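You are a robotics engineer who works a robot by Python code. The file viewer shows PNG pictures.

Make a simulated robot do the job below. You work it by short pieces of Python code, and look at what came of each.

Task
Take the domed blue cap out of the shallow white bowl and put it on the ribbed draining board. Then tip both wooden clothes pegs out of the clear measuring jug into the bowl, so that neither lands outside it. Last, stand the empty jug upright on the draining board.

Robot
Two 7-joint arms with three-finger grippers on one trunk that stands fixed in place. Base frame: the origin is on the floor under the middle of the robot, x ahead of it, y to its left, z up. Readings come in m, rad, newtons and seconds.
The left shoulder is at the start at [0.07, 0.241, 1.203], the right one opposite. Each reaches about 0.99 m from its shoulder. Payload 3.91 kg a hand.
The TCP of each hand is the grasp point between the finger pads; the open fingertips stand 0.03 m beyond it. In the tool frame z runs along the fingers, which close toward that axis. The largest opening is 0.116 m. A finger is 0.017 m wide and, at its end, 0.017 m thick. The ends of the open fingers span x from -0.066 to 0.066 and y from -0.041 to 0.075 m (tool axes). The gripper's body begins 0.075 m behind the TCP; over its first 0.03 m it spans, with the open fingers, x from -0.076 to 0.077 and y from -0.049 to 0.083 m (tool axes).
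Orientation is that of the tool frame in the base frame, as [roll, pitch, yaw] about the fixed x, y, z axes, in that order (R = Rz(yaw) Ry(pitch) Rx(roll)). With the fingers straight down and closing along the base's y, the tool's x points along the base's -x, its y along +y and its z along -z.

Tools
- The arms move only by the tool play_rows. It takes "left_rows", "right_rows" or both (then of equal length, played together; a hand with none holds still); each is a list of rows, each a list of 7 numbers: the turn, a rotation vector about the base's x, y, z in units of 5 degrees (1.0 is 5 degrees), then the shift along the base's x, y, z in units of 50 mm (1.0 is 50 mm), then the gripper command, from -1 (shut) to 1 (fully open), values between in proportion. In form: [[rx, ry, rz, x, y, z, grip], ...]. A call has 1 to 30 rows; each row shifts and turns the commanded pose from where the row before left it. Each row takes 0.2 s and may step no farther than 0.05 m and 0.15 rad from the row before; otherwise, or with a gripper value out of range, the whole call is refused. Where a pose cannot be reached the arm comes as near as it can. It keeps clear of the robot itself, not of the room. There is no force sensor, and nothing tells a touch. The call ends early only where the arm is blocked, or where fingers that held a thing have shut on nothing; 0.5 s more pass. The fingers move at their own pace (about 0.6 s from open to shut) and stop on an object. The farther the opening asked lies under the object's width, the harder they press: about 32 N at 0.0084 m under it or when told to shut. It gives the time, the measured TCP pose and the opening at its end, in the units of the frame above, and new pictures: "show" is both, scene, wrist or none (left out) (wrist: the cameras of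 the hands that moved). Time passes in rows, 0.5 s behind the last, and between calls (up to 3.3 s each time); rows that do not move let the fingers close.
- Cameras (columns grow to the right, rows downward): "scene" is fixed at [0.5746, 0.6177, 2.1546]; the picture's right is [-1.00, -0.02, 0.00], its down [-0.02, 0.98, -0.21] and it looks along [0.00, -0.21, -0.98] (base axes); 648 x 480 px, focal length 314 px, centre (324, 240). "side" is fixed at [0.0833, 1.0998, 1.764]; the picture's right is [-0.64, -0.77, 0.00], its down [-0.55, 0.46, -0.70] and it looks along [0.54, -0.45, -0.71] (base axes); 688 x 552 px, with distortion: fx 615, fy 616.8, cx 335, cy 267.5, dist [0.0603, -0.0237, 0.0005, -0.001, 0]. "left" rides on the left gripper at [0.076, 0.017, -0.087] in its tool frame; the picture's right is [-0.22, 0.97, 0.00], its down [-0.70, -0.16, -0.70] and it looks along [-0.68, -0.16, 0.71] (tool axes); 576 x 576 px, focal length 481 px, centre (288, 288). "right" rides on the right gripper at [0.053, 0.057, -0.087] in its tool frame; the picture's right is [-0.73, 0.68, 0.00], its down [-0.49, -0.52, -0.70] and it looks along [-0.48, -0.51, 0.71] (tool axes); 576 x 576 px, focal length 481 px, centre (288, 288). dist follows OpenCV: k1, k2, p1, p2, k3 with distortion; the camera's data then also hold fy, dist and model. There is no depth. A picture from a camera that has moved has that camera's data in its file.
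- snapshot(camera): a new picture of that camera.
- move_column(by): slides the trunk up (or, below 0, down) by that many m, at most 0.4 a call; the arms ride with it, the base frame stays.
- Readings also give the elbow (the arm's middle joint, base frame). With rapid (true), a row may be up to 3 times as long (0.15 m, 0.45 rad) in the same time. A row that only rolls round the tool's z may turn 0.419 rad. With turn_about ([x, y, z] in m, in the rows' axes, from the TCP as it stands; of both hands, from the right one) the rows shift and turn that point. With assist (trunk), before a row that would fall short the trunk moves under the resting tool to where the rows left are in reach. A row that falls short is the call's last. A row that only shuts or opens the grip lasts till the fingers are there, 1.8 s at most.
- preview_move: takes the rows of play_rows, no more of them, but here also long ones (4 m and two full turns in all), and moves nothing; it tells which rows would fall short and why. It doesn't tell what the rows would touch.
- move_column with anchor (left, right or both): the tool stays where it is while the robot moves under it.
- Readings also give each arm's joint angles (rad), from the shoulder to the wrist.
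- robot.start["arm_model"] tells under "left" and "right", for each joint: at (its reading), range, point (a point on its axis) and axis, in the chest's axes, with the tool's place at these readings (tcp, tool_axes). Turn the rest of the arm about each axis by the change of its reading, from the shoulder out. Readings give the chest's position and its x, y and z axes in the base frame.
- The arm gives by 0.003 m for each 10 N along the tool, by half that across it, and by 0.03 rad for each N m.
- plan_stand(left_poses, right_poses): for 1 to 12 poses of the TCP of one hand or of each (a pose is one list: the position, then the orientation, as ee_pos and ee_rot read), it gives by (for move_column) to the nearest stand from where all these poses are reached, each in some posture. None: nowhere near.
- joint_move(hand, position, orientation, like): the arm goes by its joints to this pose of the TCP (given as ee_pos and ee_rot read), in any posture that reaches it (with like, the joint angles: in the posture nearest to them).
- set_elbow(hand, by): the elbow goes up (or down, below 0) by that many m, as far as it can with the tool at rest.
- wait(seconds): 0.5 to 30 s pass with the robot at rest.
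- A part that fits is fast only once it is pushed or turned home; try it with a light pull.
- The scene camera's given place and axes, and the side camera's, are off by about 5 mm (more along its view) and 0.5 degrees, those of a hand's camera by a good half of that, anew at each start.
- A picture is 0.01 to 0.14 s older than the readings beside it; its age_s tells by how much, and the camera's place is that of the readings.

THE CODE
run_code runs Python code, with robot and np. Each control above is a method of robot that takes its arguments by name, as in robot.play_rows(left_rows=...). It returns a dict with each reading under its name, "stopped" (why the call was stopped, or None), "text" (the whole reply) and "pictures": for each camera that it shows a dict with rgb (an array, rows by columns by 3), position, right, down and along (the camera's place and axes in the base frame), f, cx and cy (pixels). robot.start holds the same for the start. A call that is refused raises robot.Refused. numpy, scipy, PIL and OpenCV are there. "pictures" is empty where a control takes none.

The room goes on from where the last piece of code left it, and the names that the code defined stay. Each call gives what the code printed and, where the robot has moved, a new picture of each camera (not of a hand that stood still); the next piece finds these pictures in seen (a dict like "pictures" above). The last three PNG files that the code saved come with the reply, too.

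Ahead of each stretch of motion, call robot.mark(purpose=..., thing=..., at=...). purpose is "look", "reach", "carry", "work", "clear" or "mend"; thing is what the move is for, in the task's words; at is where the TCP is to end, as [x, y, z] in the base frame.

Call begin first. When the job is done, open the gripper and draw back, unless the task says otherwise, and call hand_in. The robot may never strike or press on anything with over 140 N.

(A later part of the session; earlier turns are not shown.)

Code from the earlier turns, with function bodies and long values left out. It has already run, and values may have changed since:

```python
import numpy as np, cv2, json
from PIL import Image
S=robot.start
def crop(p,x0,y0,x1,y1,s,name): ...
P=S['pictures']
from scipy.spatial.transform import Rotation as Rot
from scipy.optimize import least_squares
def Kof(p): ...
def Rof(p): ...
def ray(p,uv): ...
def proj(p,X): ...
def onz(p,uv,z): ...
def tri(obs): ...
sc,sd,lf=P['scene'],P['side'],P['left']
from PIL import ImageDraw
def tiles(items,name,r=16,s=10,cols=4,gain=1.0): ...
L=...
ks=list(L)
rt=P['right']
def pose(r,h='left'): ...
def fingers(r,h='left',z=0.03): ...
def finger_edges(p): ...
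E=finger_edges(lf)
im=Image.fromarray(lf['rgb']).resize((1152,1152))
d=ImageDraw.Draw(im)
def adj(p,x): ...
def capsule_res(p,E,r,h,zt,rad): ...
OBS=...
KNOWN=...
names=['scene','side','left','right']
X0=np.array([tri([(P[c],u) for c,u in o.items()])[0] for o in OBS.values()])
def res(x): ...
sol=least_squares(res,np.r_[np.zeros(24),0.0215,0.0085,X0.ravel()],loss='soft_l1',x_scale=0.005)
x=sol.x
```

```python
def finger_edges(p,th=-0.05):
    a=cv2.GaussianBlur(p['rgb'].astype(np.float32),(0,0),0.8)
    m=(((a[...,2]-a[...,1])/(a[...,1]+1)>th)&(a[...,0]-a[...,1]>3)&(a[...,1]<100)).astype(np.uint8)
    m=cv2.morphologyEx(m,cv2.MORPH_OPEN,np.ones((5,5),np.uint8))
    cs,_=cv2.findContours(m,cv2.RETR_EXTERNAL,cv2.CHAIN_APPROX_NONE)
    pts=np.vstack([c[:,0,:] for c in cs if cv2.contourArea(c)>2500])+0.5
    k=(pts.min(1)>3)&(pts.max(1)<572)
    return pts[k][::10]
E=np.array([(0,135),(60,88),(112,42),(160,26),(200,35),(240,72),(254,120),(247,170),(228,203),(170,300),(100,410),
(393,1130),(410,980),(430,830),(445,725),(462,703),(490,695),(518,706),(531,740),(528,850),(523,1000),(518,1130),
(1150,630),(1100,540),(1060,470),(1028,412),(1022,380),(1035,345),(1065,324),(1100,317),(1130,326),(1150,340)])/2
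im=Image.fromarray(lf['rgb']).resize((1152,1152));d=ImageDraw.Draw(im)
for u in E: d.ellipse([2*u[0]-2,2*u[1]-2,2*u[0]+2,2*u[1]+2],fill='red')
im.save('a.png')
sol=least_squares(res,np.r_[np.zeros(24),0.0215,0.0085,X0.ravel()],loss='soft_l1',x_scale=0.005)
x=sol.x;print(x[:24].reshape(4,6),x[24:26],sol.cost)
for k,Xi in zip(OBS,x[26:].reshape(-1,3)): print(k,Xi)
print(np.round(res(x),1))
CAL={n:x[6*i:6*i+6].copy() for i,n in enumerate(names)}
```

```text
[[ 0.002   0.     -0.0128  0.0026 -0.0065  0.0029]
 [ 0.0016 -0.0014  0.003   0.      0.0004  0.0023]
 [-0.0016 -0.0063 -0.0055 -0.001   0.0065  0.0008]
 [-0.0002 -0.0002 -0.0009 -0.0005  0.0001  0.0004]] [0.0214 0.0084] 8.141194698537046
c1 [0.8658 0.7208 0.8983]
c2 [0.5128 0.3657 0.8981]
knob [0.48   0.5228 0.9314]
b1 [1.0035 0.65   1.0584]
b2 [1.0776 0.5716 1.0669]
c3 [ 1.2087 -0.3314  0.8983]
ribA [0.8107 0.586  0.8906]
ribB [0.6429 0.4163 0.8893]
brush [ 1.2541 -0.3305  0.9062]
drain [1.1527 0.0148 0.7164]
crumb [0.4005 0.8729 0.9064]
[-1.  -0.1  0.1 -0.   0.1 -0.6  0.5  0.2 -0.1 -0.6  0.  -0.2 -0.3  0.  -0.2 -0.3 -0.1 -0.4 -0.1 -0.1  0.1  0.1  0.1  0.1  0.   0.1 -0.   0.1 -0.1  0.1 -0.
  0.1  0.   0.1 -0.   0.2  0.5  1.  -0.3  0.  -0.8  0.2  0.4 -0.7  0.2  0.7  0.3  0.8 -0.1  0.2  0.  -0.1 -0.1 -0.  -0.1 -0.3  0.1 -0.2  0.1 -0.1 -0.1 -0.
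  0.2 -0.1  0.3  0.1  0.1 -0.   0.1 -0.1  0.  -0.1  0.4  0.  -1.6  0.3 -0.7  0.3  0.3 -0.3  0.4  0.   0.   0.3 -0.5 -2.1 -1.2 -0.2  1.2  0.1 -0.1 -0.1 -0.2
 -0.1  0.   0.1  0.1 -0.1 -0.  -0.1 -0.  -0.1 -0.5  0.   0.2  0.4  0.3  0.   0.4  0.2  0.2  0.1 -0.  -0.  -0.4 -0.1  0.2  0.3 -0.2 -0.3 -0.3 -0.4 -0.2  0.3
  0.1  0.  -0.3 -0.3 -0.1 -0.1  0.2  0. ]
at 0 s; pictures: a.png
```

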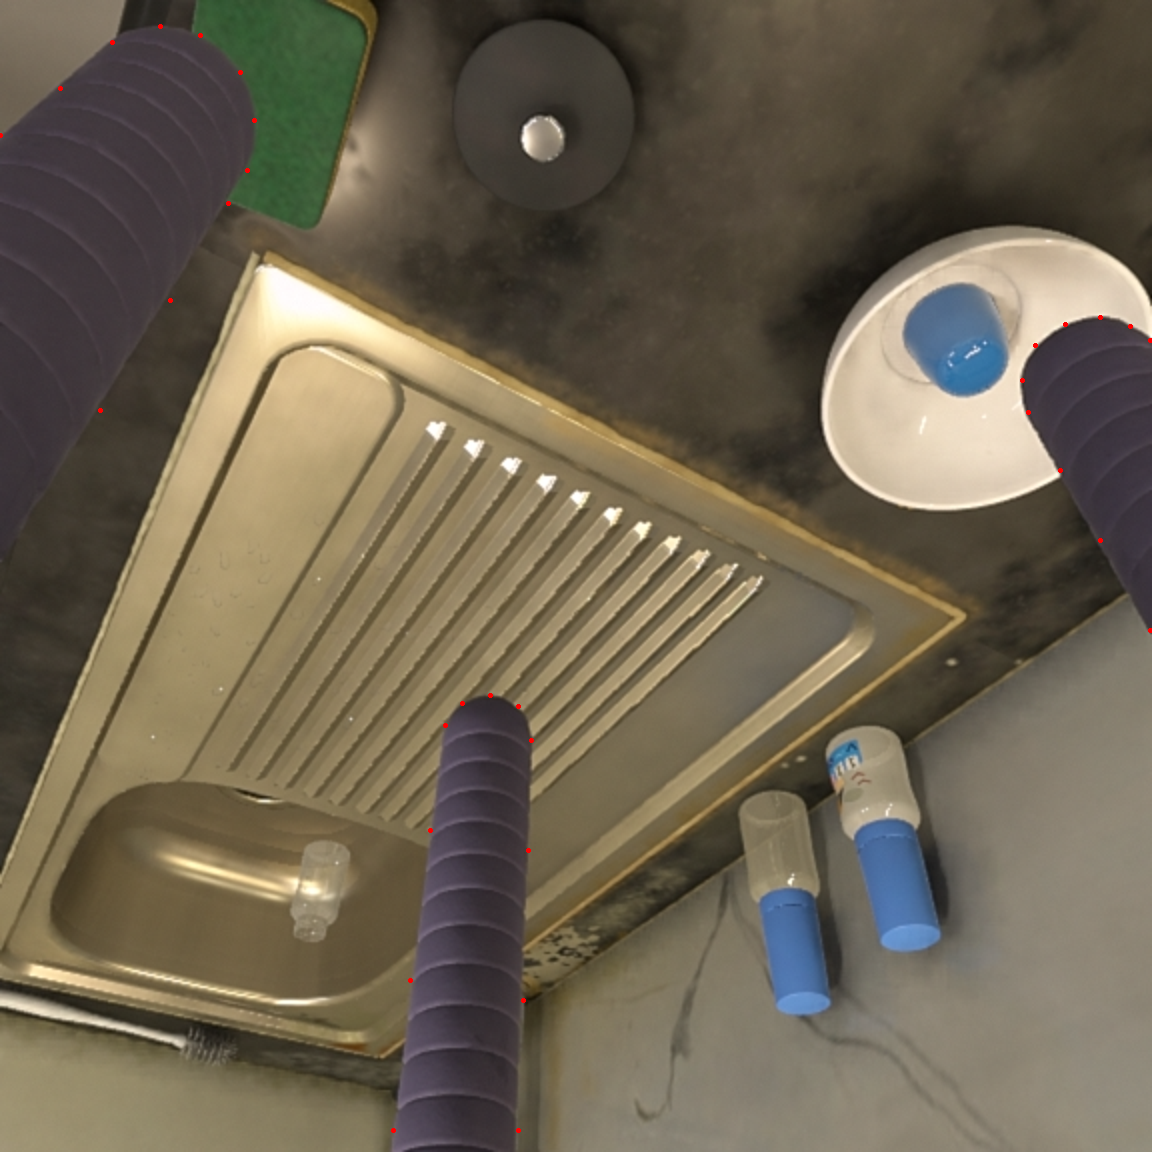

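```python
def cal(pics): return {n:adj(p,CAL[n]) for n,p in pics.items()}
C=cal(P);sc,sd,lf=C['scene'],C['side'],C['left']
def fitcirc(obs,x0,fixz=None):
    def r(x):
        z=x[2] if fixz is None else fixz
        return np.concatenate([np.linalg.norm(onz(p,uv,z)[:,:2]-x[:2],axis=1)-x[3] for p,uv in obs])
    s=least_squares(r,x0);return s.x,np.abs(s.fun).max()
def un(pts,x0,y0,s): return np.array(pts,float)/s+[x0,y0]
bowl=fitcirc([(sd,un([(491,228),(670,88),(851,215),(560,117),(780,115),(670,367),(560,335),(790,322)],140,260,4)),
 (sc,un([(112,262),(258,114),(402,262),(258,415)],270,290,7)),
 (lf,un([(75,570),(380,826),(130,720),(600,775),(640,144),(860,245),(300,238)],396,90,5))],[.63,.7,.96,.075])
print('bowl',bowl)
rim=fitcirc([(sd,un([(90,442),(132,340),(262,227),(372,192),(520,208),(620,290),(657,400),(620,530),(88,500)],150,375,8)),
 (sc,un([(339,794),(328,840),(368,920),(402,934),(520,800),(480,745)],270,290,7))],[.55,1,1.0,.045])
print('rim',rim)
base=fitcirc([(sd,un([(440,965),(300,915),(600,893),(680,790),(350,950),(530,940)],150,375,8))],[.55,1,.9,.04],fixz=0.9)
print('base',base)
basei=fitcirc([(sd,un([(268,720),(330,625),(420,568),(600,585),(670,660),(440,940),(600,870)],150,375,8))],[.55,1,.9,.04],fixz=0.904)
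print('base inner',basei)
print('spout',tri([(sd,un((265,748),150,375,8)),(sc,un((505,935),270,290,7))]))
print('handle top end',tri([(sd,un((520,100),150,375,8)),(sc,un((325,697),270,290,7))]))
print('peg top',tri([(sd,un((530,515),150,375,8)),(sc,un((384,718),270,290,7))]))
print('peg spring',tri([(sd,un((462,693),150,375,8)),(sc,un((427,777),270,290,7))]))
def circ(c,r,n=48):
    a=np.linspace(0,2*np.pi,n,endpoint=False);return np.array(c)+r*np.c_[np.cos(a),np.sin(a),0*a]
def over(p,box,s,ptsets,name,gain=1.0):
    x0,y0,x1,y1=box
    a=np.clip(p['rgb']*float(gain),0,255).astype(np.uint8)
    im=Image.fromarray(a).crop(box).resize(((x1-x0)*s,(y1-y0)*s),Image.BICUBIC);d=ImageDraw.Draw(im)
    for X,col in zip(ptsets,['red','lime','cyan','yellow','magenta','white']*3):
        for u in np.atleast_2d(proj(p,X)):
            u=(u-[x0,y0])*s;d.ellipse([u[0]-1.5,u[1]-1.5,u[0]+1.5,u[1]+1.5],fill=col)
    im.save(name)
over(sd,(150,375,250,505),8,[circ(rim[0][:3],rim[0][3]),circ([*base[0][:2],.9],base[0][3])],'a.png',1.8)
over(sc,(305,378,355,432),16,[circ(rim[0][:3],rim[0][3]),circ([*base[0][:2],.9],base[0][3])],'b.png',1.8)
```

```text
bowl (array([0.6264, 0.7023, 0.9677, 0.0754]), np.float64(0.002099316899027273))
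rim (array([0.5327, 0.9632, 1.0154, 0.0469]), np.float64(0.0014318282472310026))
base (array([0.5361, 0.9625, 0.86  , 0.0414]), np.float64(0.0007230482467700458))
base inner (array([0.5337, 0.9626, 0.9041, 0.0373]), np.float64(0.0010308745356287438))
spout (array([0.4945, 1.0058, 1.0173]), [[-0.2, -0.0], [0.0, -0.1]])
handle top end (array([0.5835, 0.9064, 0.9999]), [[-0.3, -0.1], [0.1, -0.1]])
peg top (array([0.5531, 0.9343, 0.9259]), [[-0.1, -0.0], [0.0, -0.1]])
peg spring (array([0.5302, 0.9623, 0.9269]), [[0.0, -0.0], [-0.0, 0.0]])
at 0 s; pictures: a.png, b.png
```

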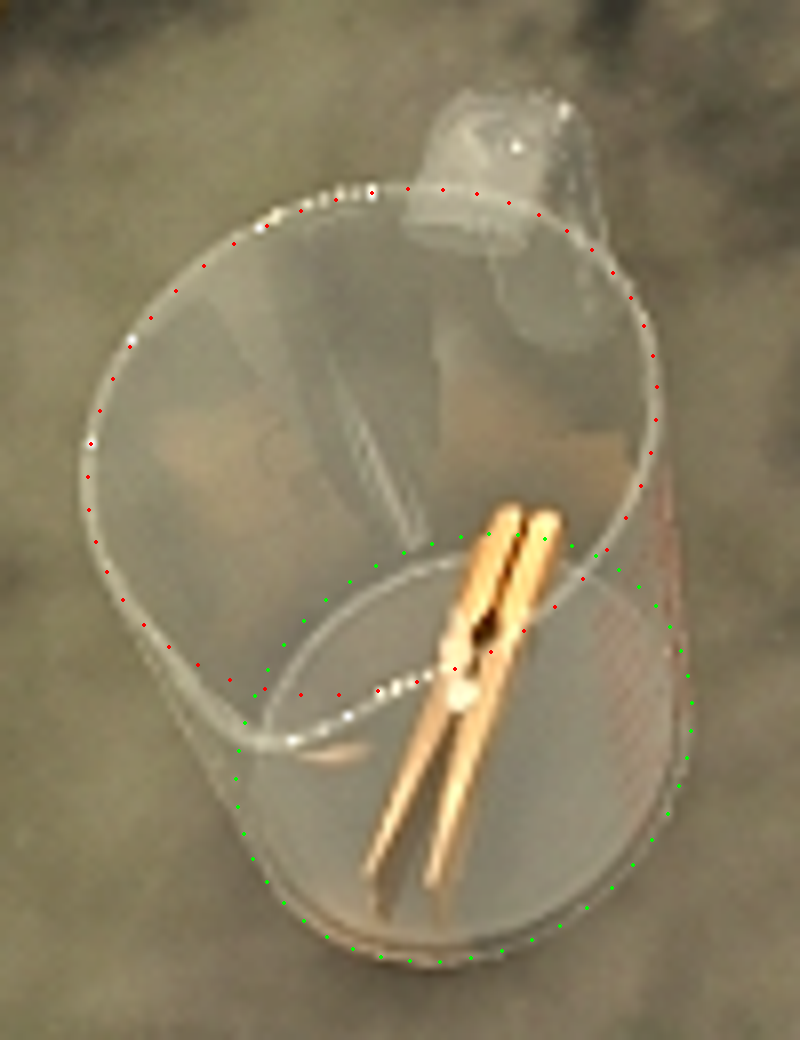

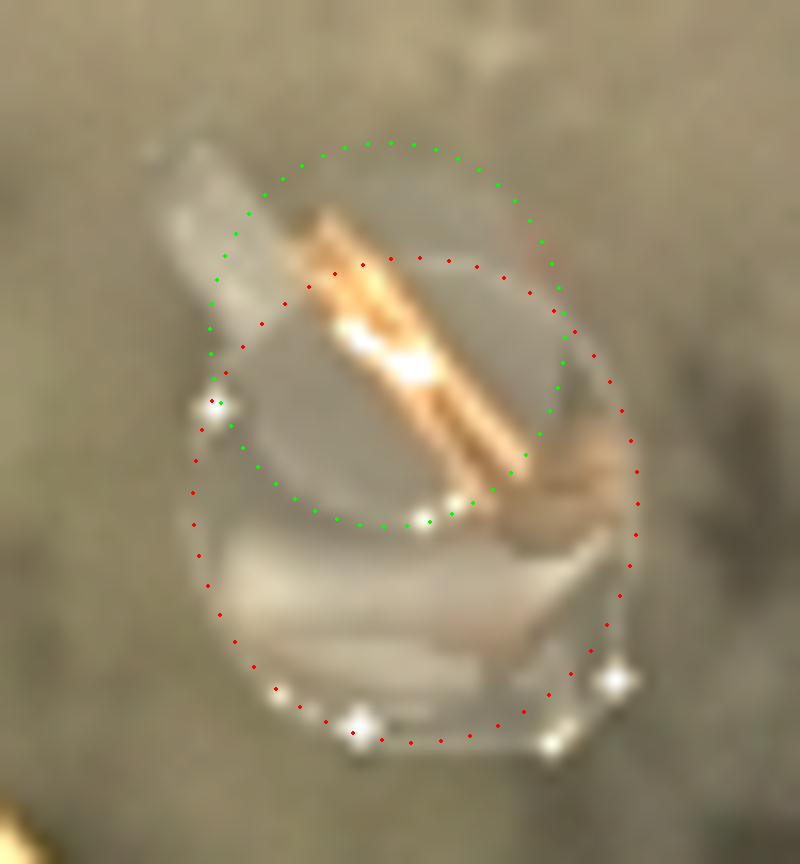

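```python
def blue_contour(p,box,s=4):
    x0,y0,x1,y1=box
    a=cv2.resize(p['rgb'][y0:y1,x0:x1].astype(np.float32),None,fx=s,fy=s,interpolation=cv2.INTER_CUBIC)
    m=((a[...,2]-a[...,0])>0).astype(np.uint8)
    cs,_=cv2.findContours(m,cv2.RETR_EXTERNAL,cv2.CHAIN_APPROX_NONE)
    c=max(cs,key=cv2.contourArea)[:,0,:]
    return (c+0.5)/s+[x0,y0]
def cap_pts(x):
    cx,cy,z0,h,r0,r1,f=x
    pts=[circ([cx,cy,z0],r0,72)]
    for a in np.linspace(0,np.pi/2,7): pts.append(circ([cx,cy,z0+h-f+f*np.sin(a)],r1-f+f*np.cos(a),72))
    return np.vstack(pts)
D=np.c_[np.cos(np.arange(36)*np.pi/18),np.sin(np.arange(36)*np.pi/18)]
capobs=[(sd,blue_contour(sd,(285,305,335,355))),(sc,blue_contour(sc,(295,315,320,340))),(lf,blue_contour(lf,(440,130,508,210)))]
def rc(x,obs): return np.concatenate([(proj(p,cap_pts(x))@D.T).max(0)-(c@D.T).max(0) for p,c in obs])
s=least_squares(rc,[.626,.70,.906,.045,.021,.017,.01],args=(capobs,),x_scale=.001);capx=s.x;print('cap',s.x,np.abs(s.fun).max())
# top-down rectified views of the ribs
U=np.array([0.7065,-0.7077,0]);V=np.array([0.7077,0.7065,0]);O=np.array([0.6429,0.4163,0])
def rect(p,z,u0=-0.08,u1=0.45,v0=-0.06,v1=0.30,ppm=1000):
    uu,vv=np.meshgrid(np.arange(u0,u1,1/ppm),np.arange(v0,v1,1/ppm))
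    X=O+uu[...,None]*U+vv[...,None]*V+[0,0,z]
    m=proj(p,X.reshape(-1,3)).reshape(*uu.shape,2).astype(np.float32)-0.5
    return cv2.remap(p['rgb'],m[...,0],m[...,1],cv2.INTER_CUBIC)
r_=[rect(p,0.89) for p in (sc,sd,lf)]
Image.fromarray(np.vstack(r_)).save('a.png')
tiles([(sd,(460,362)),(sd,(501,371)),(sc,(397,306)),(sc,(386,317))],'b.png',cols=2,r=24)
print('soap pump',tri([(sd,(460,362)),(sc,(386,317))]),tri([(sd,(501,369)),(sc,(397,306))]))
print('wall',onz(sd,[(172,307),(82,550)],0.9),onz(sc,[(251,367),(346,479)],0.9))
print('front edge',onz(sd,[(520,250),(572,550)],0.9))
```

```text
cap [0.6267 0.7019 0.9066 0.052  0.0226 0.0189 0.0196] 0.6538140233774357
soap pump (array([0.3542, 0.6534, 1.0818]), [[-1.3, -0.1], [0.4, -0.3]]) (array([0.3144, 0.616 , 1.0756]), [[-1.7, -0.1], [0.5, -0.4]])
wall [[0.8476 0.8486 0.9   ]
 [0.5451 1.1509 0.9   ]] [[0.8355 0.8573 0.9   ]
 [0.4708 1.225  0.9   ]]
front edge [[0.533  0.2352 0.9   ]
 [0.1242 0.6476 0.9   ]]
at 0 s; pictures: a.png, b.png
```

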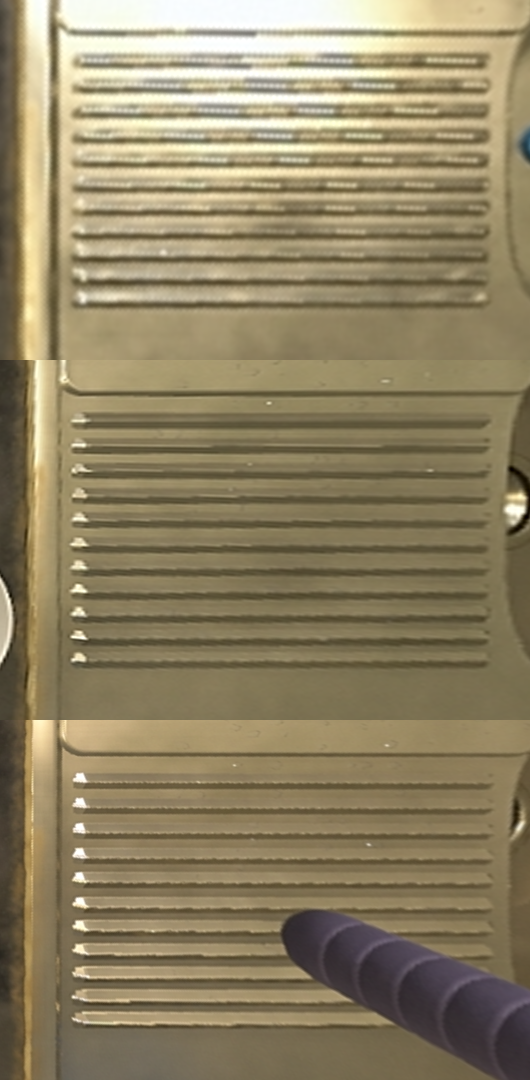

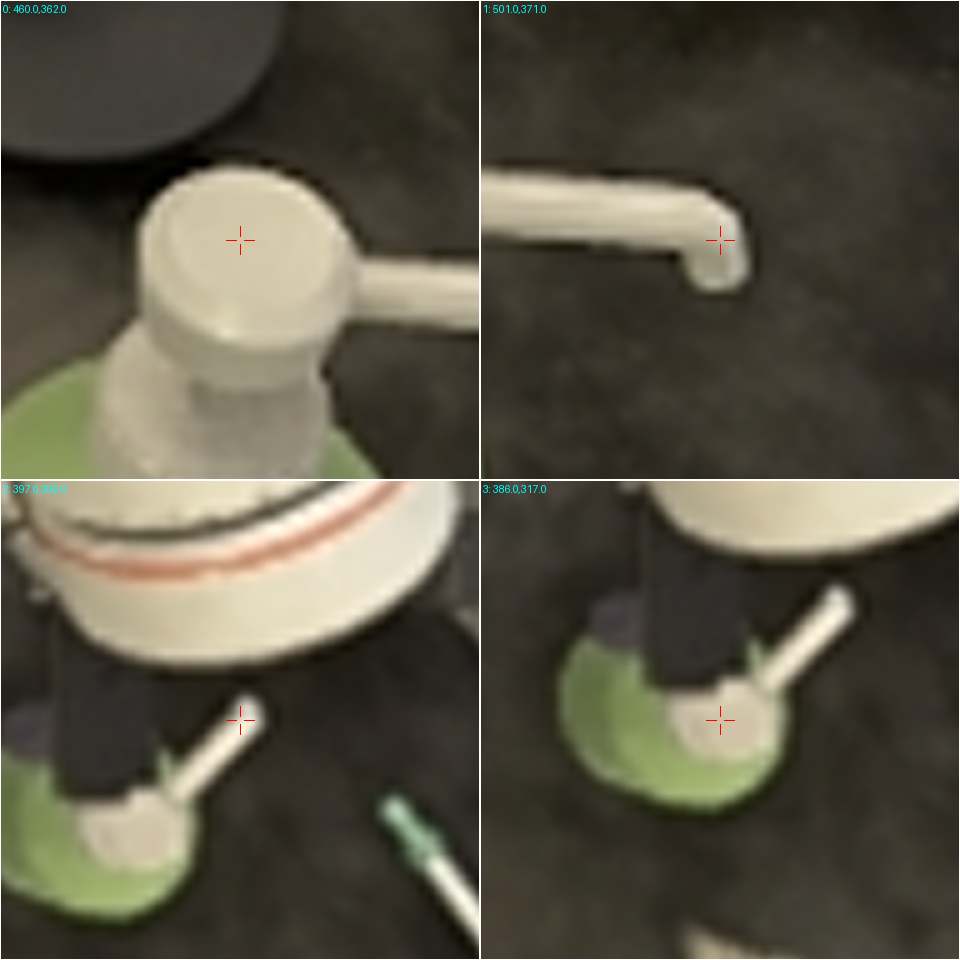

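```python
J=np.array([0.533,0.963,0.9]);H=np.array([0.667,-0.745,0]);N=np.array([0.745,0.667,0]);Z=np.array([0,0,1.])
for nm,uv in [('attach',(465,235)),('far',(520,92)),('low',(555,348))]:
    v=ray(sd,un(uv,150,375,8));o=sd['position']
    for rr in (0.045,0.07,0.08,0.09):
        t=(rr-(o-J)@H)/(v@H);X=o+t*v;print(nm,rr,round(X[2],4),round((X-J)@N,4))
for z in (1.01,0.99,0.96,0.94):
    for uv in [(175,165),(185,120)]:
        X=onz(sc,un(uv,305,378,16),z);print(uv,z,round((X-J)@H,4),round((X-J)@N,4))
AM=S['arm_model']['left'];q0=np.array(AM['at']);PT=np.array(AM['point']);AX=np.array(AM['axis']);AX/=np.linalg.norm(AX,axis=1)[:,None];RG=np.array(AM['range'])
CH=np.array(S['chest position']);CR=np.array(S['chest axes']).T
def fk(q,dz=0):
    R=np.eye(3);t=np.zeros(3);pts=[]
    for i in range(7):
        pts.append(R@PT[i]+t)
        Ri=Rot.from_rotvec(AX[i]*(q[i]-q0[i])).as_matrix()
        t=t+R@(PT[i]-Ri@PT[i]);R=R@Ri
    p=R@np.array(AM['tcp'])+t
    return CR@p+CH+[0,0,dz],CR@R@np.array(AM['tool_axes']).T,np.array(pts)@CR.T+CH+[0,0,dz]
def ik(p,R,q,dz=0,w=0.003):
    def r(x):
        a,B,_=fk(x,dz);return np.r_[a-p,0.3*Rot.from_matrix(B@R.T).as_rotvec(),w*(x-q)]
    s=least_squares(r,np.clip(q,RG[:,0]+1e-3,RG[:,1]-1e-3),bounds=(RG[:,0],RG[:,1]));return s.x,np.linalg.norm(s.fun[:6])
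print(fk(q0)[0])
def Rz(d): return Rot.from_euler('z',d,degrees=True).as_matrix()
def Rjug(nu,al,be):
    n=np.array([np.cos(np.radians(nu)),np.sin(np.radians(nu)),0]);a=np.radians(al)
    z=n*np.cos(a)-Z*np.sin(a);x=n*np.sin(a)+Z*np.cos(a)
    return np.c_[x,np.cross(z,x),z]@Rz(-be)
from scipy.spatial.transform import Slerp
def simpath(keys,q,n=10,dz=0):
    for (p0,R0),(p1,R1) in zip(keys[:-1],keys[1:]):
        sl=Slerp([0,1],Rot.from_matrix([R0,R1]));emax=0
        for t in np.linspace(0,1,n+1)[1:]:
            q,e=ik(np.array(p0)*(1-t)+np.array(p1)*t,sl(t).as_matrix(),q,dz);emax=max(e,emax)
        pts=fk(q,dz)[2]
        print(np.round(p1,3),'q',np.round(q,2),'err %.4f'%emax,'elbow',np.round(pts[3],2),'wrist',np.round(pts[5],2))
    return q
p0,R0=pose(S)
Rg=Rjug(42,40,60)
def tipR(nu,T,psi=0,al=40,be=60):
    n=np.array([np.cos(np.radians(nu-psi)),np.sin(np.radians(nu-psi)),0])
    return Rot.from_rotvec(-n*np.radians(T)).as_matrix()@Rjug(nu,al,be)
keys=[(p0,R0),([.627,.702,.95],Rz(-10)@R0),([.627,.702,1.05],Rz(-10)@R0),([.71,.41,.94],Rz(-45)@R0),([.6,.65,1.15],Rjug(42,65,70)),([.585,.905,.97],Rg),([.585,.905,1.08],Rg),([.72,.70,1.08],tipR(85,30)),([.68,.70,1.12],tipR(85,90)),([.62,.70,1.12],tipR(85,125)),([.7,.62,1.1],tipR(70,50)),([.86,.46,.97],tipR(45,0))]
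simpath(keys,q0)
```

```text
attach 0.045 1.004 -0.0003
attach 0.07 0.9612 0.0135
attach 0.08 0.9441 0.019
attach 0.09 0.927 0.0245
far 0.045 1.052 -0.0169
far 0.07 1.0119 -0.0041
far 0.08 0.9959 0.0011
far 0.09 0.9799 0.0062
low 0.045 0.9691 -0.012
low 0.07 0.9244 0.0012
low 0.08 0.9065 0.0064
low 0.09 0.8886 0.0117
(175, 165) 1.01 0.0816 -0.0027
(185, 120) 1.01 0.0871 -0.0101
(175, 165) 0.99 0.0782 0.0007
(185, 120) 0.99 0.0838 -0.0068
(175, 165) 0.96 0.073 0.0058
(185, 120) 0.96 0.0787 -0.0019
(175, 165) 0.94 0.0695 0.0092
(185, 120) 0.94 0.0754 0.0013
[0.4137 0.5555 1.271 ]
[0.627 0.702 0.95 ] q [ 1.99  0.52 -0.55  0.82  0.72 -1.36 -0.61] err 0.0000 elbow [0.37 0.44 1.3 ] wrist [0.63 0.7  1.17]
[0.627 0.702 1.05 ] q [ 2.14  0.5  -0.59  0.79  0.72 -1.55 -0.51] err 0.0000 elbow [0.35 0.43 1.35] wrist [0.63 0.7  1.27]
[0.71 0.41 0.94] q [ 2.11  0.07 -0.34  1.2   0.62 -1.11 -0.91] err 0.0000 elbow [0.4  0.28 1.37] wrist [0.71 0.41 1.16]
[0.6  0.65 1.15] q [ 2.67  0.26 -0.62  1.53  0.26 -0.76 -1.68] err 0.0000 elbow [0.25 0.35 1.51] wrist [0.53 0.59 1.35]
[0.585 0.905 0.97 ] q [ 2.39  0.98 -0.38  1.13 -0.15 -0.06 -2.32] err 0.0000 elbow [0.22 0.56 1.33] wrist [0.46 0.79 1.11]
[0.585 0.905 1.08 ] q [ 2.6   0.85 -0.55  1.16 -0.09 -0.23 -2.25] err 0.0000 elbow [0.21 0.53 1.39] wrist [0.46 0.79 1.22]
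[0.72 0.7  1.08] q [ 1.99 -0.09 -0.98  1.34  0.79 -0.25 -1.08] err 0.0000 elbow [0.42 0.24 1.34] wrist [0.63 0.53 1.21]
[0.68 0.7  1.12] q [ 2.34  0.32 -0.49  1.71 -0.04  1.13 -0.83] err 0.0000 elbow [0.34 0.37 1.42] wrist [0.52 0.54 1.12]
[0.62 0.7  1.12] q [ 2.18  0.36 -0.47  1.75 -0.2   1.81 -0.56] err 0.0000 elbow [0.37 0.38 1.38] wrist [0.49 0.54 1.04]
[0.7  0.62 1.1 ] q [ 2.39  0.06 -0.6   1.77 -0.15  0.49 -0.81] err 0.0000 elbow [0.34 0.28 1.45] wrist [0.54 0.5  1.19]
[0.86 0.46 0.97] q [ 1.91 -0.18 -0.58  1.1  -0.13 -0.32 -0.9 ] err 0.0000 elbow [0.43 0.19 1.3 ] wrist [0.74 0.34 1.11]
at 0 s; pictures: none, as the robot has not moved
```

```python
from math import comb
def g_of(w): return float(np.clip(2*w/0.116-1,-1,1))
CMD={'p':p0.copy(),'R':R0.copy(),'w':0.116}
def bez(ctrl,t):
    ctrl=np.array(ctrl,float);n=len(ctrl)-1
    return sum(comb(n,i)*(1-t)[:,None]**(n-i)*t[:,None]**i*ctrl[i] for i in range(n+1))
def ease(n,a=0.25):
    t=(np.arange(n)+0.5)/n;v=np.minimum(1,np.minimum(t,1-t)/a+0.15);return np.cumsum(v)/v.sum()
def curve(ctrl,R1,w1,n,start=None,rspan=(0,1),wspan=(0,1)):
    st=start or CMD
    tt=np.linspace(0,1,400);B=bez([st['p']]+list(ctrl),tt)
    L=np.r_[0,np.cumsum(np.linalg.norm(np.diff(B,axis=0),axis=1))]+tt*1e-9
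    sl=Slerp([0,1],Rot.from_matrix([st['R'],R1]));out=[]
    f=lambda e,sp: float(np.clip((e-sp[0])/(sp[1]-sp[0]),0,1))
    for e in ease(n):
        p=np.array([np.interp(e*L[-1],L,B[:,k]) for k in range(3)])
        out.append({'p':p,'R':sl(f(e,rspan)).as_matrix(),'w':st['w']+(w1-st['w'])*f(e,wspan)})
    return out
def torows(path,start=None):
    a=start or CMD;rows=[]
    for b in path:
        rv=Rot.from_matrix(b['R']@a['R'].T).as_rotvec()
        rows.append([float(v) for v in np.r_[np.degrees(rv)/5,(b['p']-a['p'])/0.05,g_of(b['w'])]]);a=b
    return rows
LOG=[]
def play(path,show=None):
    rows=torows(path);kw={'show':show} if show else {}
    r=robot.play_rows(left_rows=rows,**kw);LOG.append(r)
    CMD.update({k:(v.copy() if hasattr(v,'copy') else v) for k,v in path[-1].items()})
    p,R=pose(r)
    print('stopped',r['stopped'],'t',r['time'],'pos',p,'err',p-CMD['p'],'roterr',np.degrees(Rot.from_matrix(R@CMD['R'].T).as_rotvec()).round(2),'w',r['left_grip_width'])
    print(' q',r['left_joint angles'],'elbow',r['left_elbow'],'chest',r['chest position'])
    return r
capc=capx[:2]
Rc=Rz(-15)@np.diag([-1.,1,-1])
path=curve([[.60,.685,1.21],[*capc,1.10],[*capc,1.02]],Rc,0.060,12)
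print(robot.preview_move(left_rows=torows(path)+[[0,0,0,0,0,-1.4,g_of(.06)]])['text'])
robot.mark(purpose='reach',thing='domed blue cap',at=[float(capc[0]),float(capc[1]),0.95])
r=play(path)
```

```text
every row is in reach
stopped None t 3.0 pos [0.6264 0.7013 1.0203] err [-0.0003 -0.0006  0.0003] roterr [-0.1   0.2   0.07] w 0.0612
 q [2.1, 0.459, -0.668, 0.852, 0.819, -1.482, -0.677] elbow [0.3617, 0.4237, 1.345] chest [0.005, 0.0025, 1.2035]
at 3 s; pictures: scene, left, side
```

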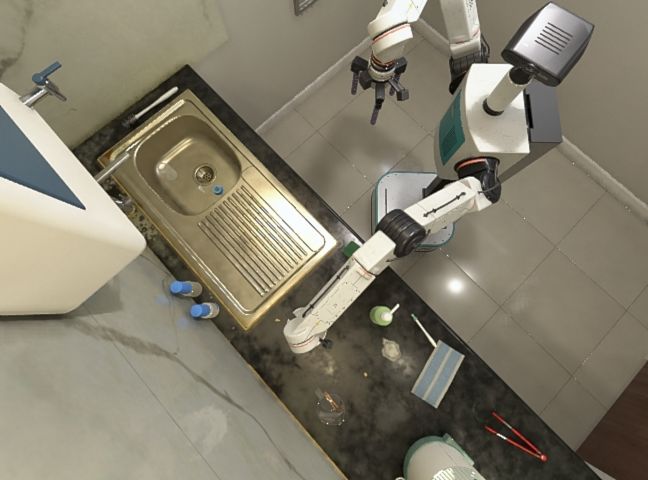

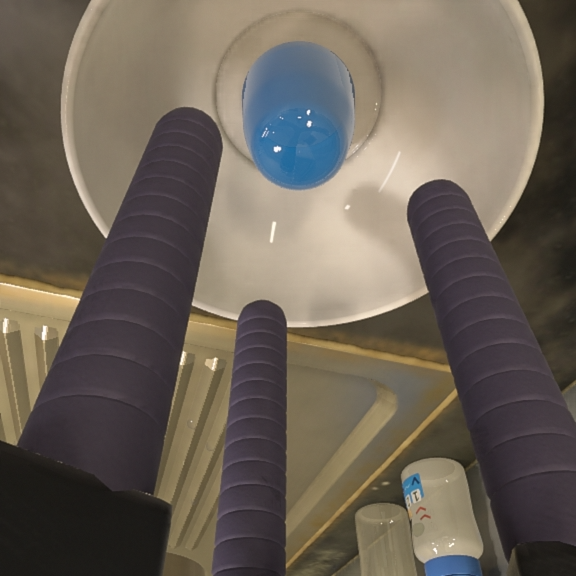

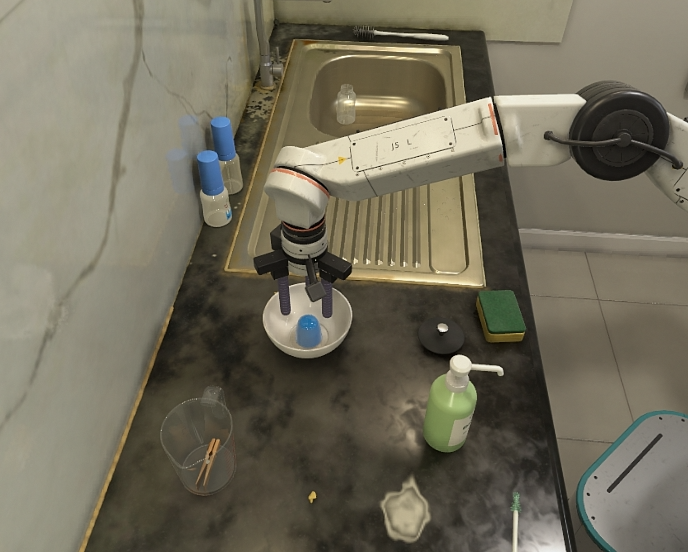

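```python
RAW1=dict(seen);r1=r
C1=cal(seen);l1=C1['left']
obs=capobs+[(l1,blue_contour(l1,(230,30,370,200)))]
s=least_squares(rc,capx,args=(obs,),x_scale=.001);print('cap',s.x,np.abs(s.fun).max())
over(l1,(0,0,576,576),2,[cap_pts(capx)[::3],circ(bowl[0][:3],bowl[0][3]),fingers(r,z=0.0215),x[26:].reshape(-1,3)[[0,6]]],'a.png')
```

```text
cap [0.6253 0.7019 0.9086 0.0543 0.0232 0.0195 0.0259] 1.9276879115084853
at 3 s; pictures: a.png
```

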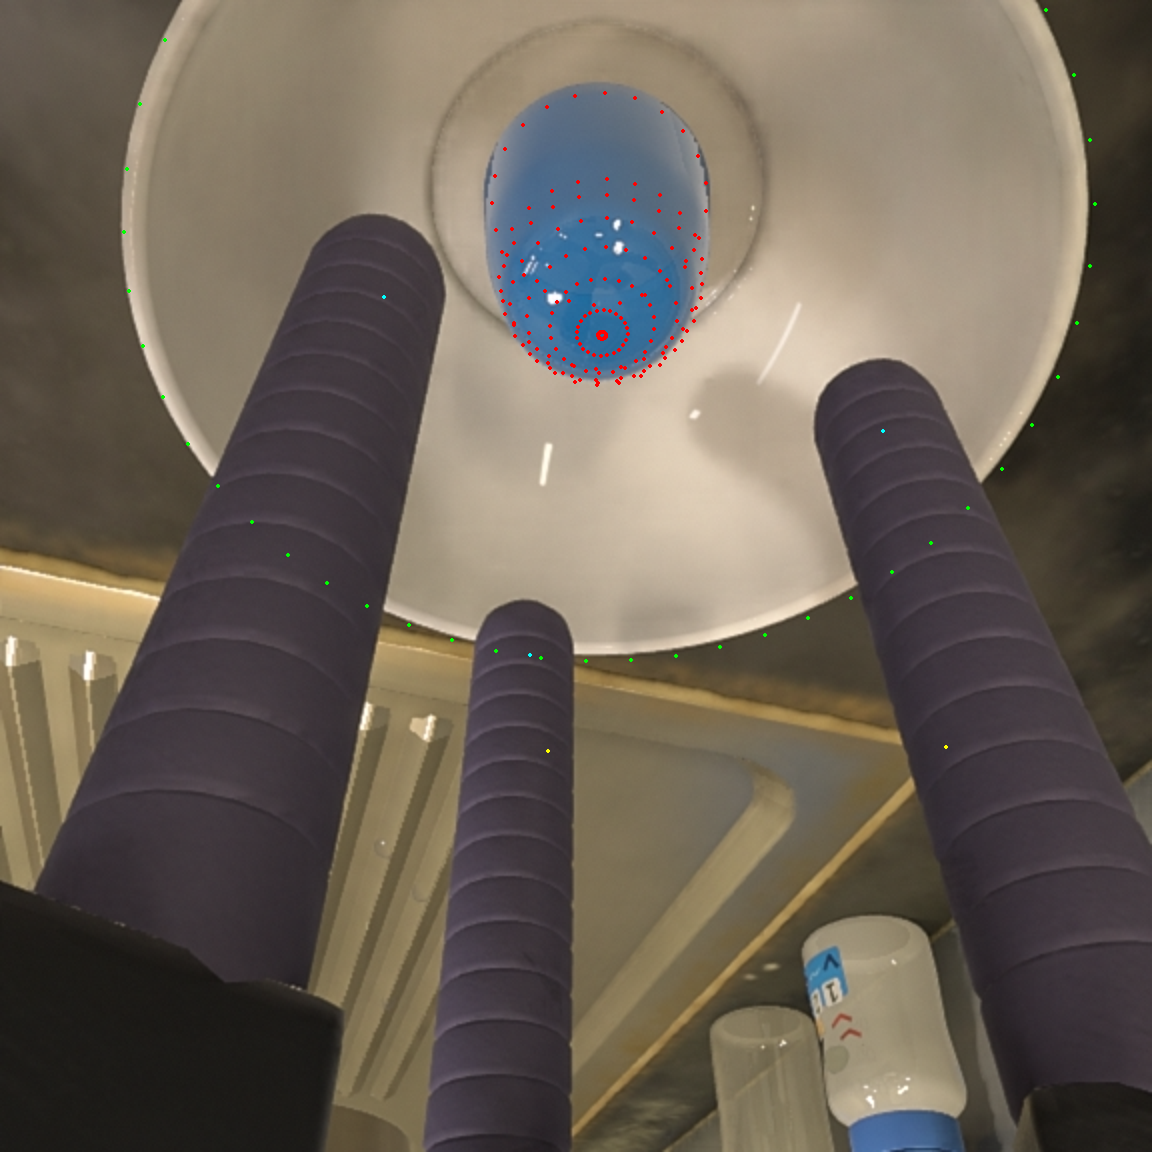

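```python
capc=np.array([0.6255,0.7018])
path=curve([[*capc,0.948]],Rc,0.055,5,wspan=(0,.5))
hold=lambda st,w,n:[{'p':st['p'].copy(),'R':st['R'].copy(),'w':w} for _ in range(n)]
path+=hold(path[-1],0.035,1)
r=play(path)
```

```text
stopped None t 6.1 pos [0.6256 0.7    0.95  ] err [ 0.0001 -0.0018  0.002 ] roterr [-0.04  0.19  0.07] w 0.0435
 q [1.993, 0.468, -0.644, 0.874, 0.836, -1.353, -0.752] elbow [0.3741, 0.4256, 1.3108] chest [0.0051, 0.0022, 1.203]
at 6 s; pictures: scene, left, side
```

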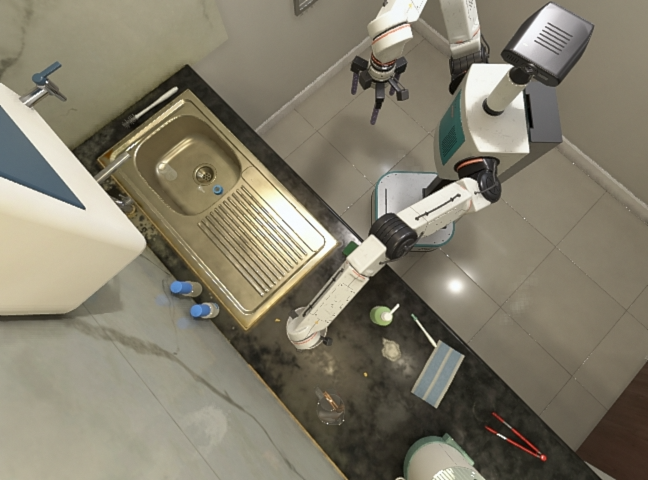

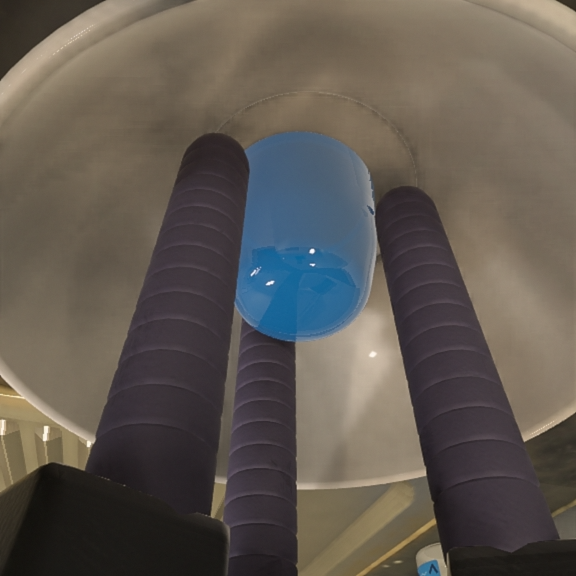

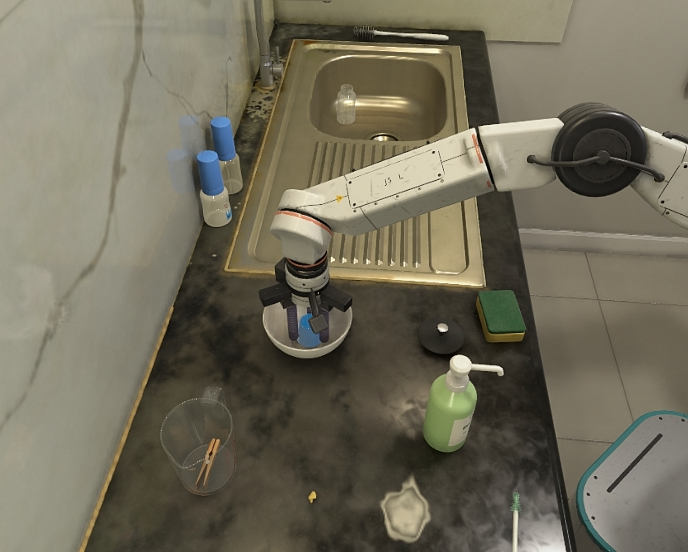

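```python
RAW2=dict(seen);r2=r
def sync(r):
    p,R=pose(r);CMD['p']=p;CMD['R']=R
capd=O+0.055*U+0.0625*V
Rp=Rz(-45)@np.diag([-1.,1,-1])
path=curve([[*capc,1.06],[capc[0]+.005,capc[1]-.015,1.11],[capd[0]-.01,capd[1]+.03,1.07],[*capd[:2],1.02],[*capd[:2],0.955]],Rp,0.035,15,rspan=(.15,.9))
for b in path[:8]: print(b['p'],round(np.linalg.norm(b['p'][:2]-capc),3))
print(robot.preview_move(left_rows=torows(path))['text'])
robot.mark(purpose='carry',thing='domed blue cap',at=[float(capd[0]),float(capd[1]),0.935])
r=play(path)
```

```text
[0.6255 0.7017 0.958 ] 0.0
[0.6258 0.701  0.9773] 0.001
[0.6273 0.6968 1.0056] 0.005
[0.6326 0.6819 1.0366] 0.021
[0.6422 0.6551 1.0567] 0.05
[0.6537 0.6233 1.0657] 0.083
[0.6656 0.5903 1.0675] 0.118
[0.6774 0.5574 1.0645] 0.153
every row is in reach
stopped None t 9.5 pos [0.7271 0.4184 0.9563] err [ 0.0011 -0.0031  0.0013] roterr [-0.1  -0.15 -0.13] w 0.0435
 q [2.086, 0.03, -0.445, 1.14, 0.768, -1.203, -0.948] elbow [0.406, 0.2663, 1.362] chest [0.0048, 0.0008, 1.2027]
at 10 s; pictures: scene, left, side
```

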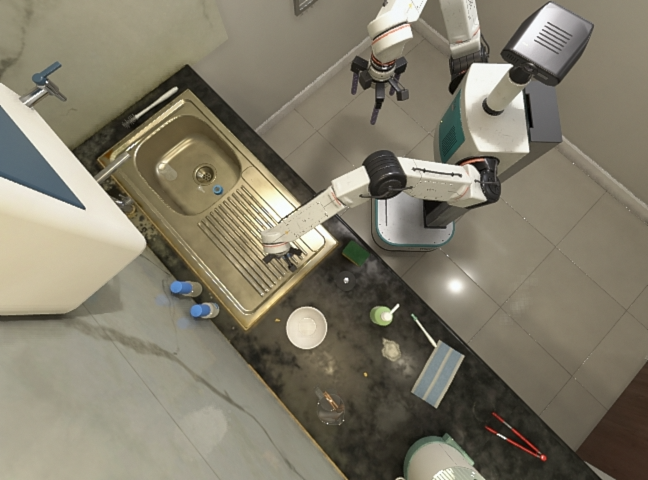

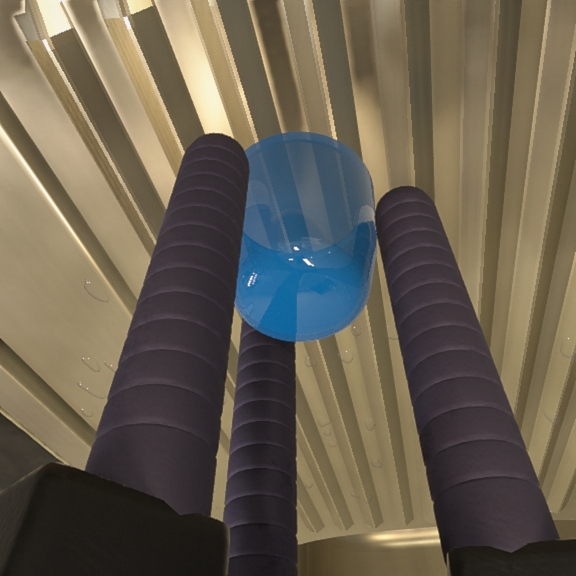

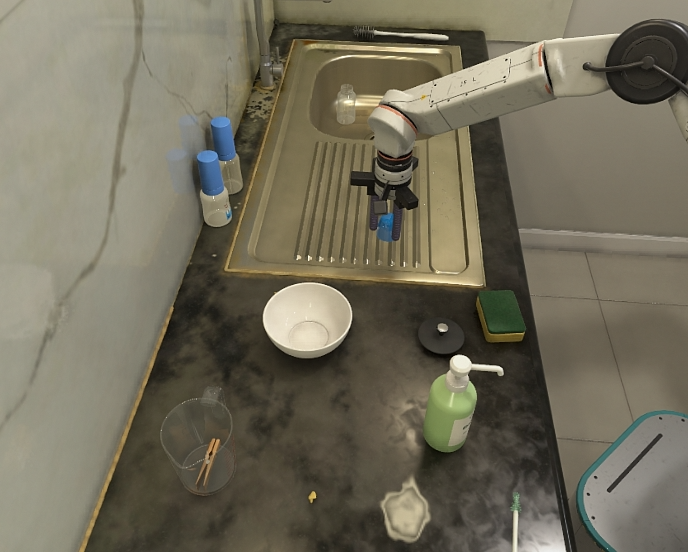

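```python
RAW3=dict(seen);r3=r
C3=cal(seen);l3=C3['left']
def rectg(p,z):
    a=rect(p,z,-0.03,0.13,-0.03,0.13,3000).copy()
    for v in np.arange(0,0.13,0.025): cv2.line(a,(0,int((v+.03)*3000)),(60,int((v+.03)*3000)),(255,0,0),1);cv2.line(a,(200,int((v+.03)*3000)),(230,int((v+.03)*3000)),(255,0,0),1)
    cv2.line(a,(90,0),(90,40),(255,0,0),1)
    return a
Image.fromarray(np.vstack([np.hstack([rectg(l3,0.892),rectg(lf,0.892)]),np.hstack([rectg(sd,0.892),rectg(sc,0.892)])])).save('a.png')
crop(l3,0,0,200,120,5,'b.png')
crop(lf,200,195,280,255,12,'c.png')
p,R=pose(r);print('uv of tcp',(p-O)@U,(p-O)@V)
```

```text
uv of tcp 0.05800112999999996 0.06107198999999995
at 10 s; pictures: a.png, b.png, c.png
```

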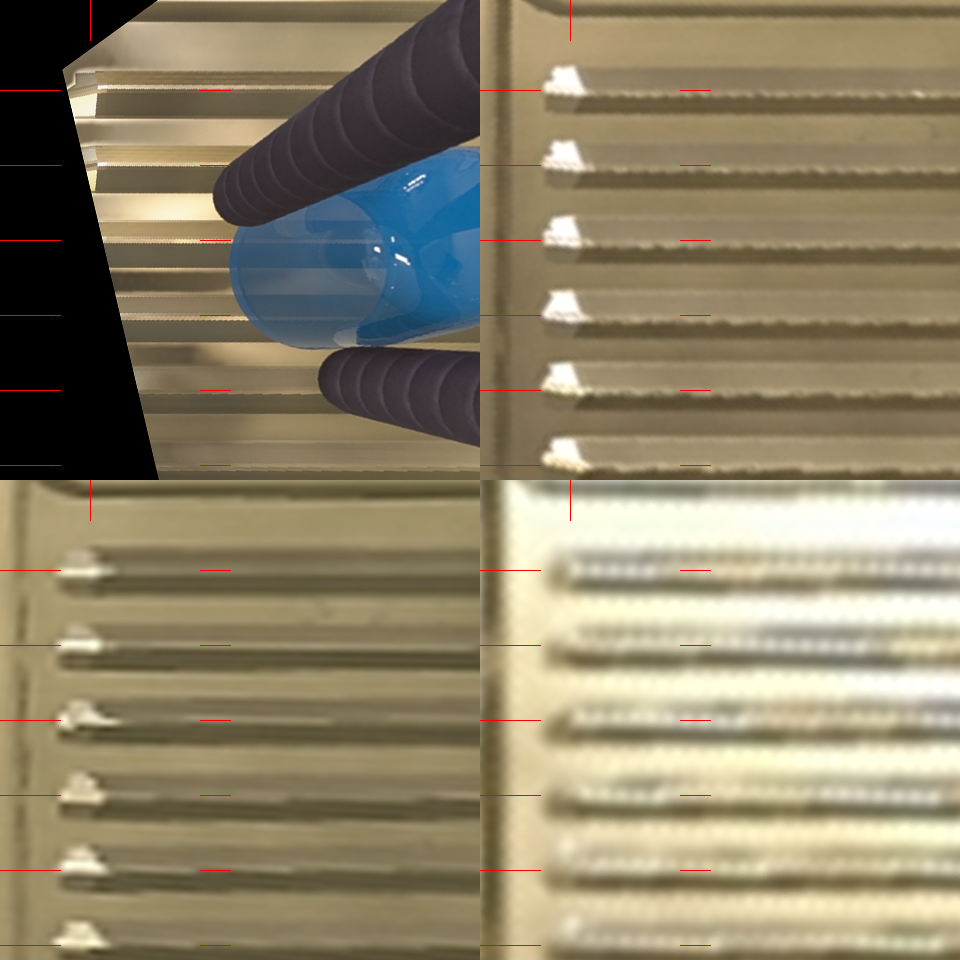

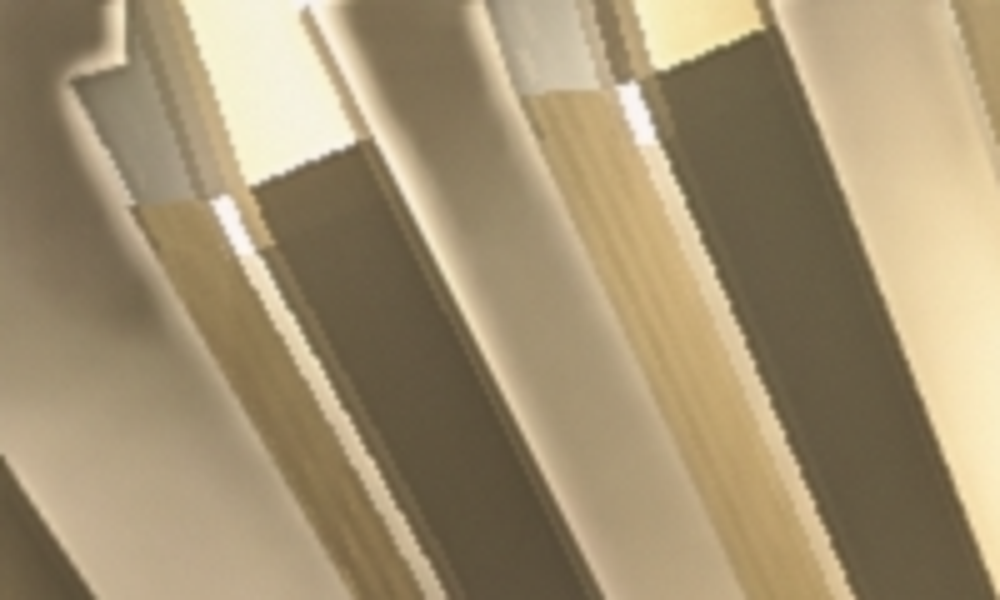

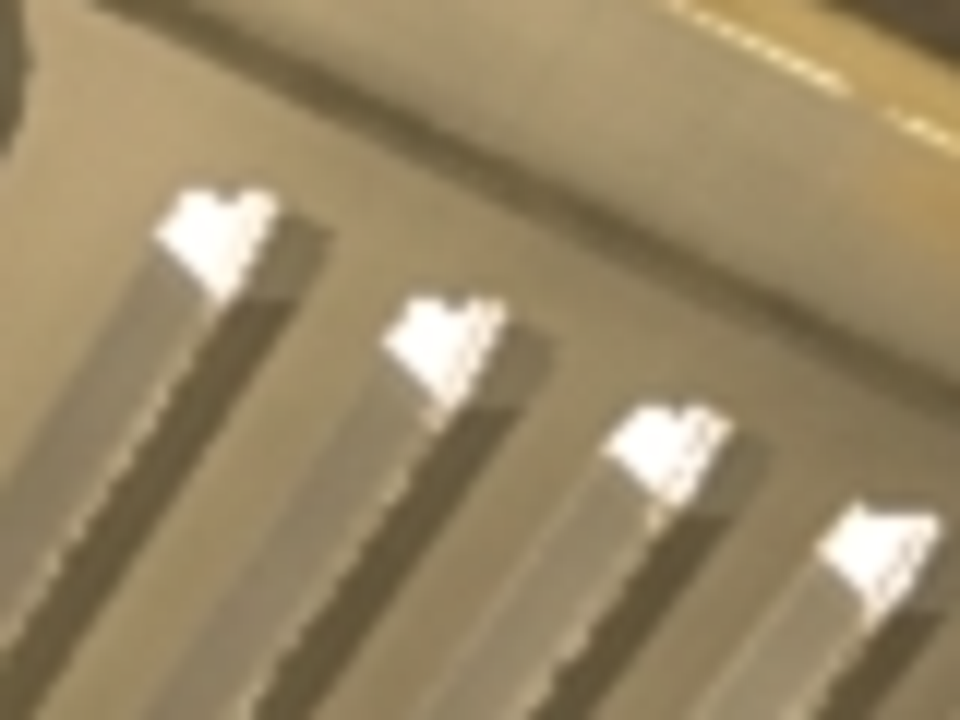

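```python
sync(r);CMD['w']=0.035
capd=O+0.058*U+0.0632*V
path=curve([[*capd[:2],0.9350]],Rp,0.035,4)
path+=hold(path[-1],0.035,1)
r=play(path)
```

```text
stopped None t 10.9 pos [0.727 0.421 0.935] err [-0.0016  0.0011  0.    ] roterr [ 0.06 -0.06  0.05] w 0.0435
 q [2.046, 0.028, -0.457, 1.124, 0.792, -1.185, -0.967] elbow [0.413, 0.2676, 1.3428] chest [0.0048, 0.0007, 1.2025]
at 11 s; pictures: scene, left, side
```

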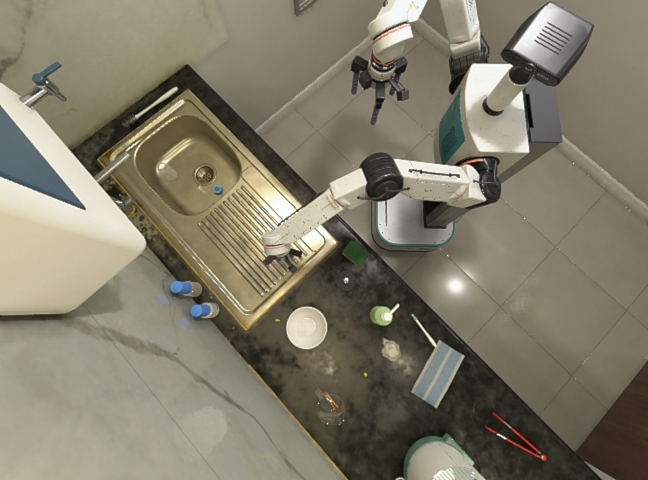

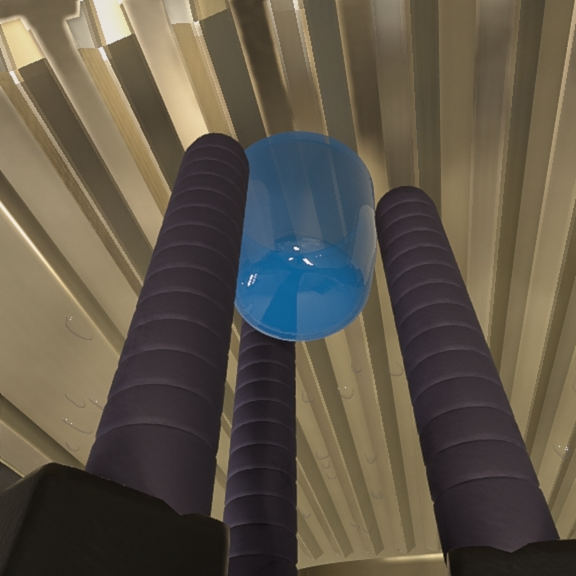

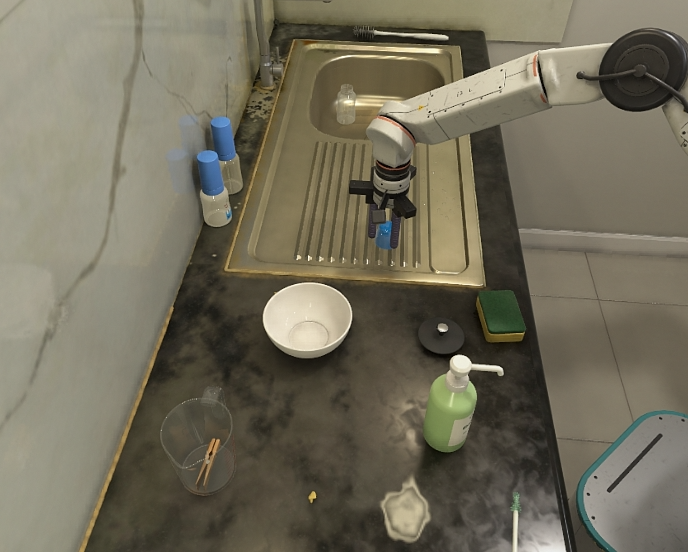

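```python
RAW4=dict(seen);r4=r
C4=cal(seen);l4=C4['left']
tiles([(l3,(44.5,39.5)),(l3,(125.5,17)),(l4,(13,72)),(l4,(103,47))],'a.png',cols=4,r=12)
Image.fromarray(np.hstack([rectg(l3,0.892),rectg(l4,0.892)])).save('b.png')
print(tri([(l3,(44.5,39.5)),(l4,(13,72)),(lf,un((222,300),200,195,12))]),tri([(l3,(125.5,17)),(l4,(103,47)),(lf,un((445,410),200,195,12))]))
c=blue_contour(l4,(245,120,375,165));c=c[(c[:,1]<160)&(c[:,0]>252)]
p,R=pose(r)
for z in (0.890,0.892,0.894,0.896,0.898):
    f=fitcirc([(l4,c)],[*p[:2],z,.023],fixz=z);print(z,f[0][:2]-p[:2],f[0][3],f[1])
crop(C4['side'],360,205,410,260,14,'c.png')
```

```text
(array([0.6456, 0.4148, 0.8933]), [[4.7, 2.0], [-5.6, 1.6], [0.5, -0.5]]) (array([0.6636, 0.4326, 0.893 ]), [[4.9, 2.3], [-6.6, 3.2], [0.8, -0.6]])
0.89 [ 0.0054 -0.0023] 0.02497284894831719 0.00039761678763566496
0.892 [ 0.0046 -0.0011] 0.024592215785915212 0.00039155797940089096
0.894 [0.0039 0.    ] 0.024211600383857137 0.00038549788956335207
0.896 [0.0031 0.0012] 0.023830991712406817 0.00037943776313703256
0.898 [0.0024 0.0023] 0.023450383659017165 0.00037337742782190056
at 11 s; pictures: a.png, b.png, c.png
```

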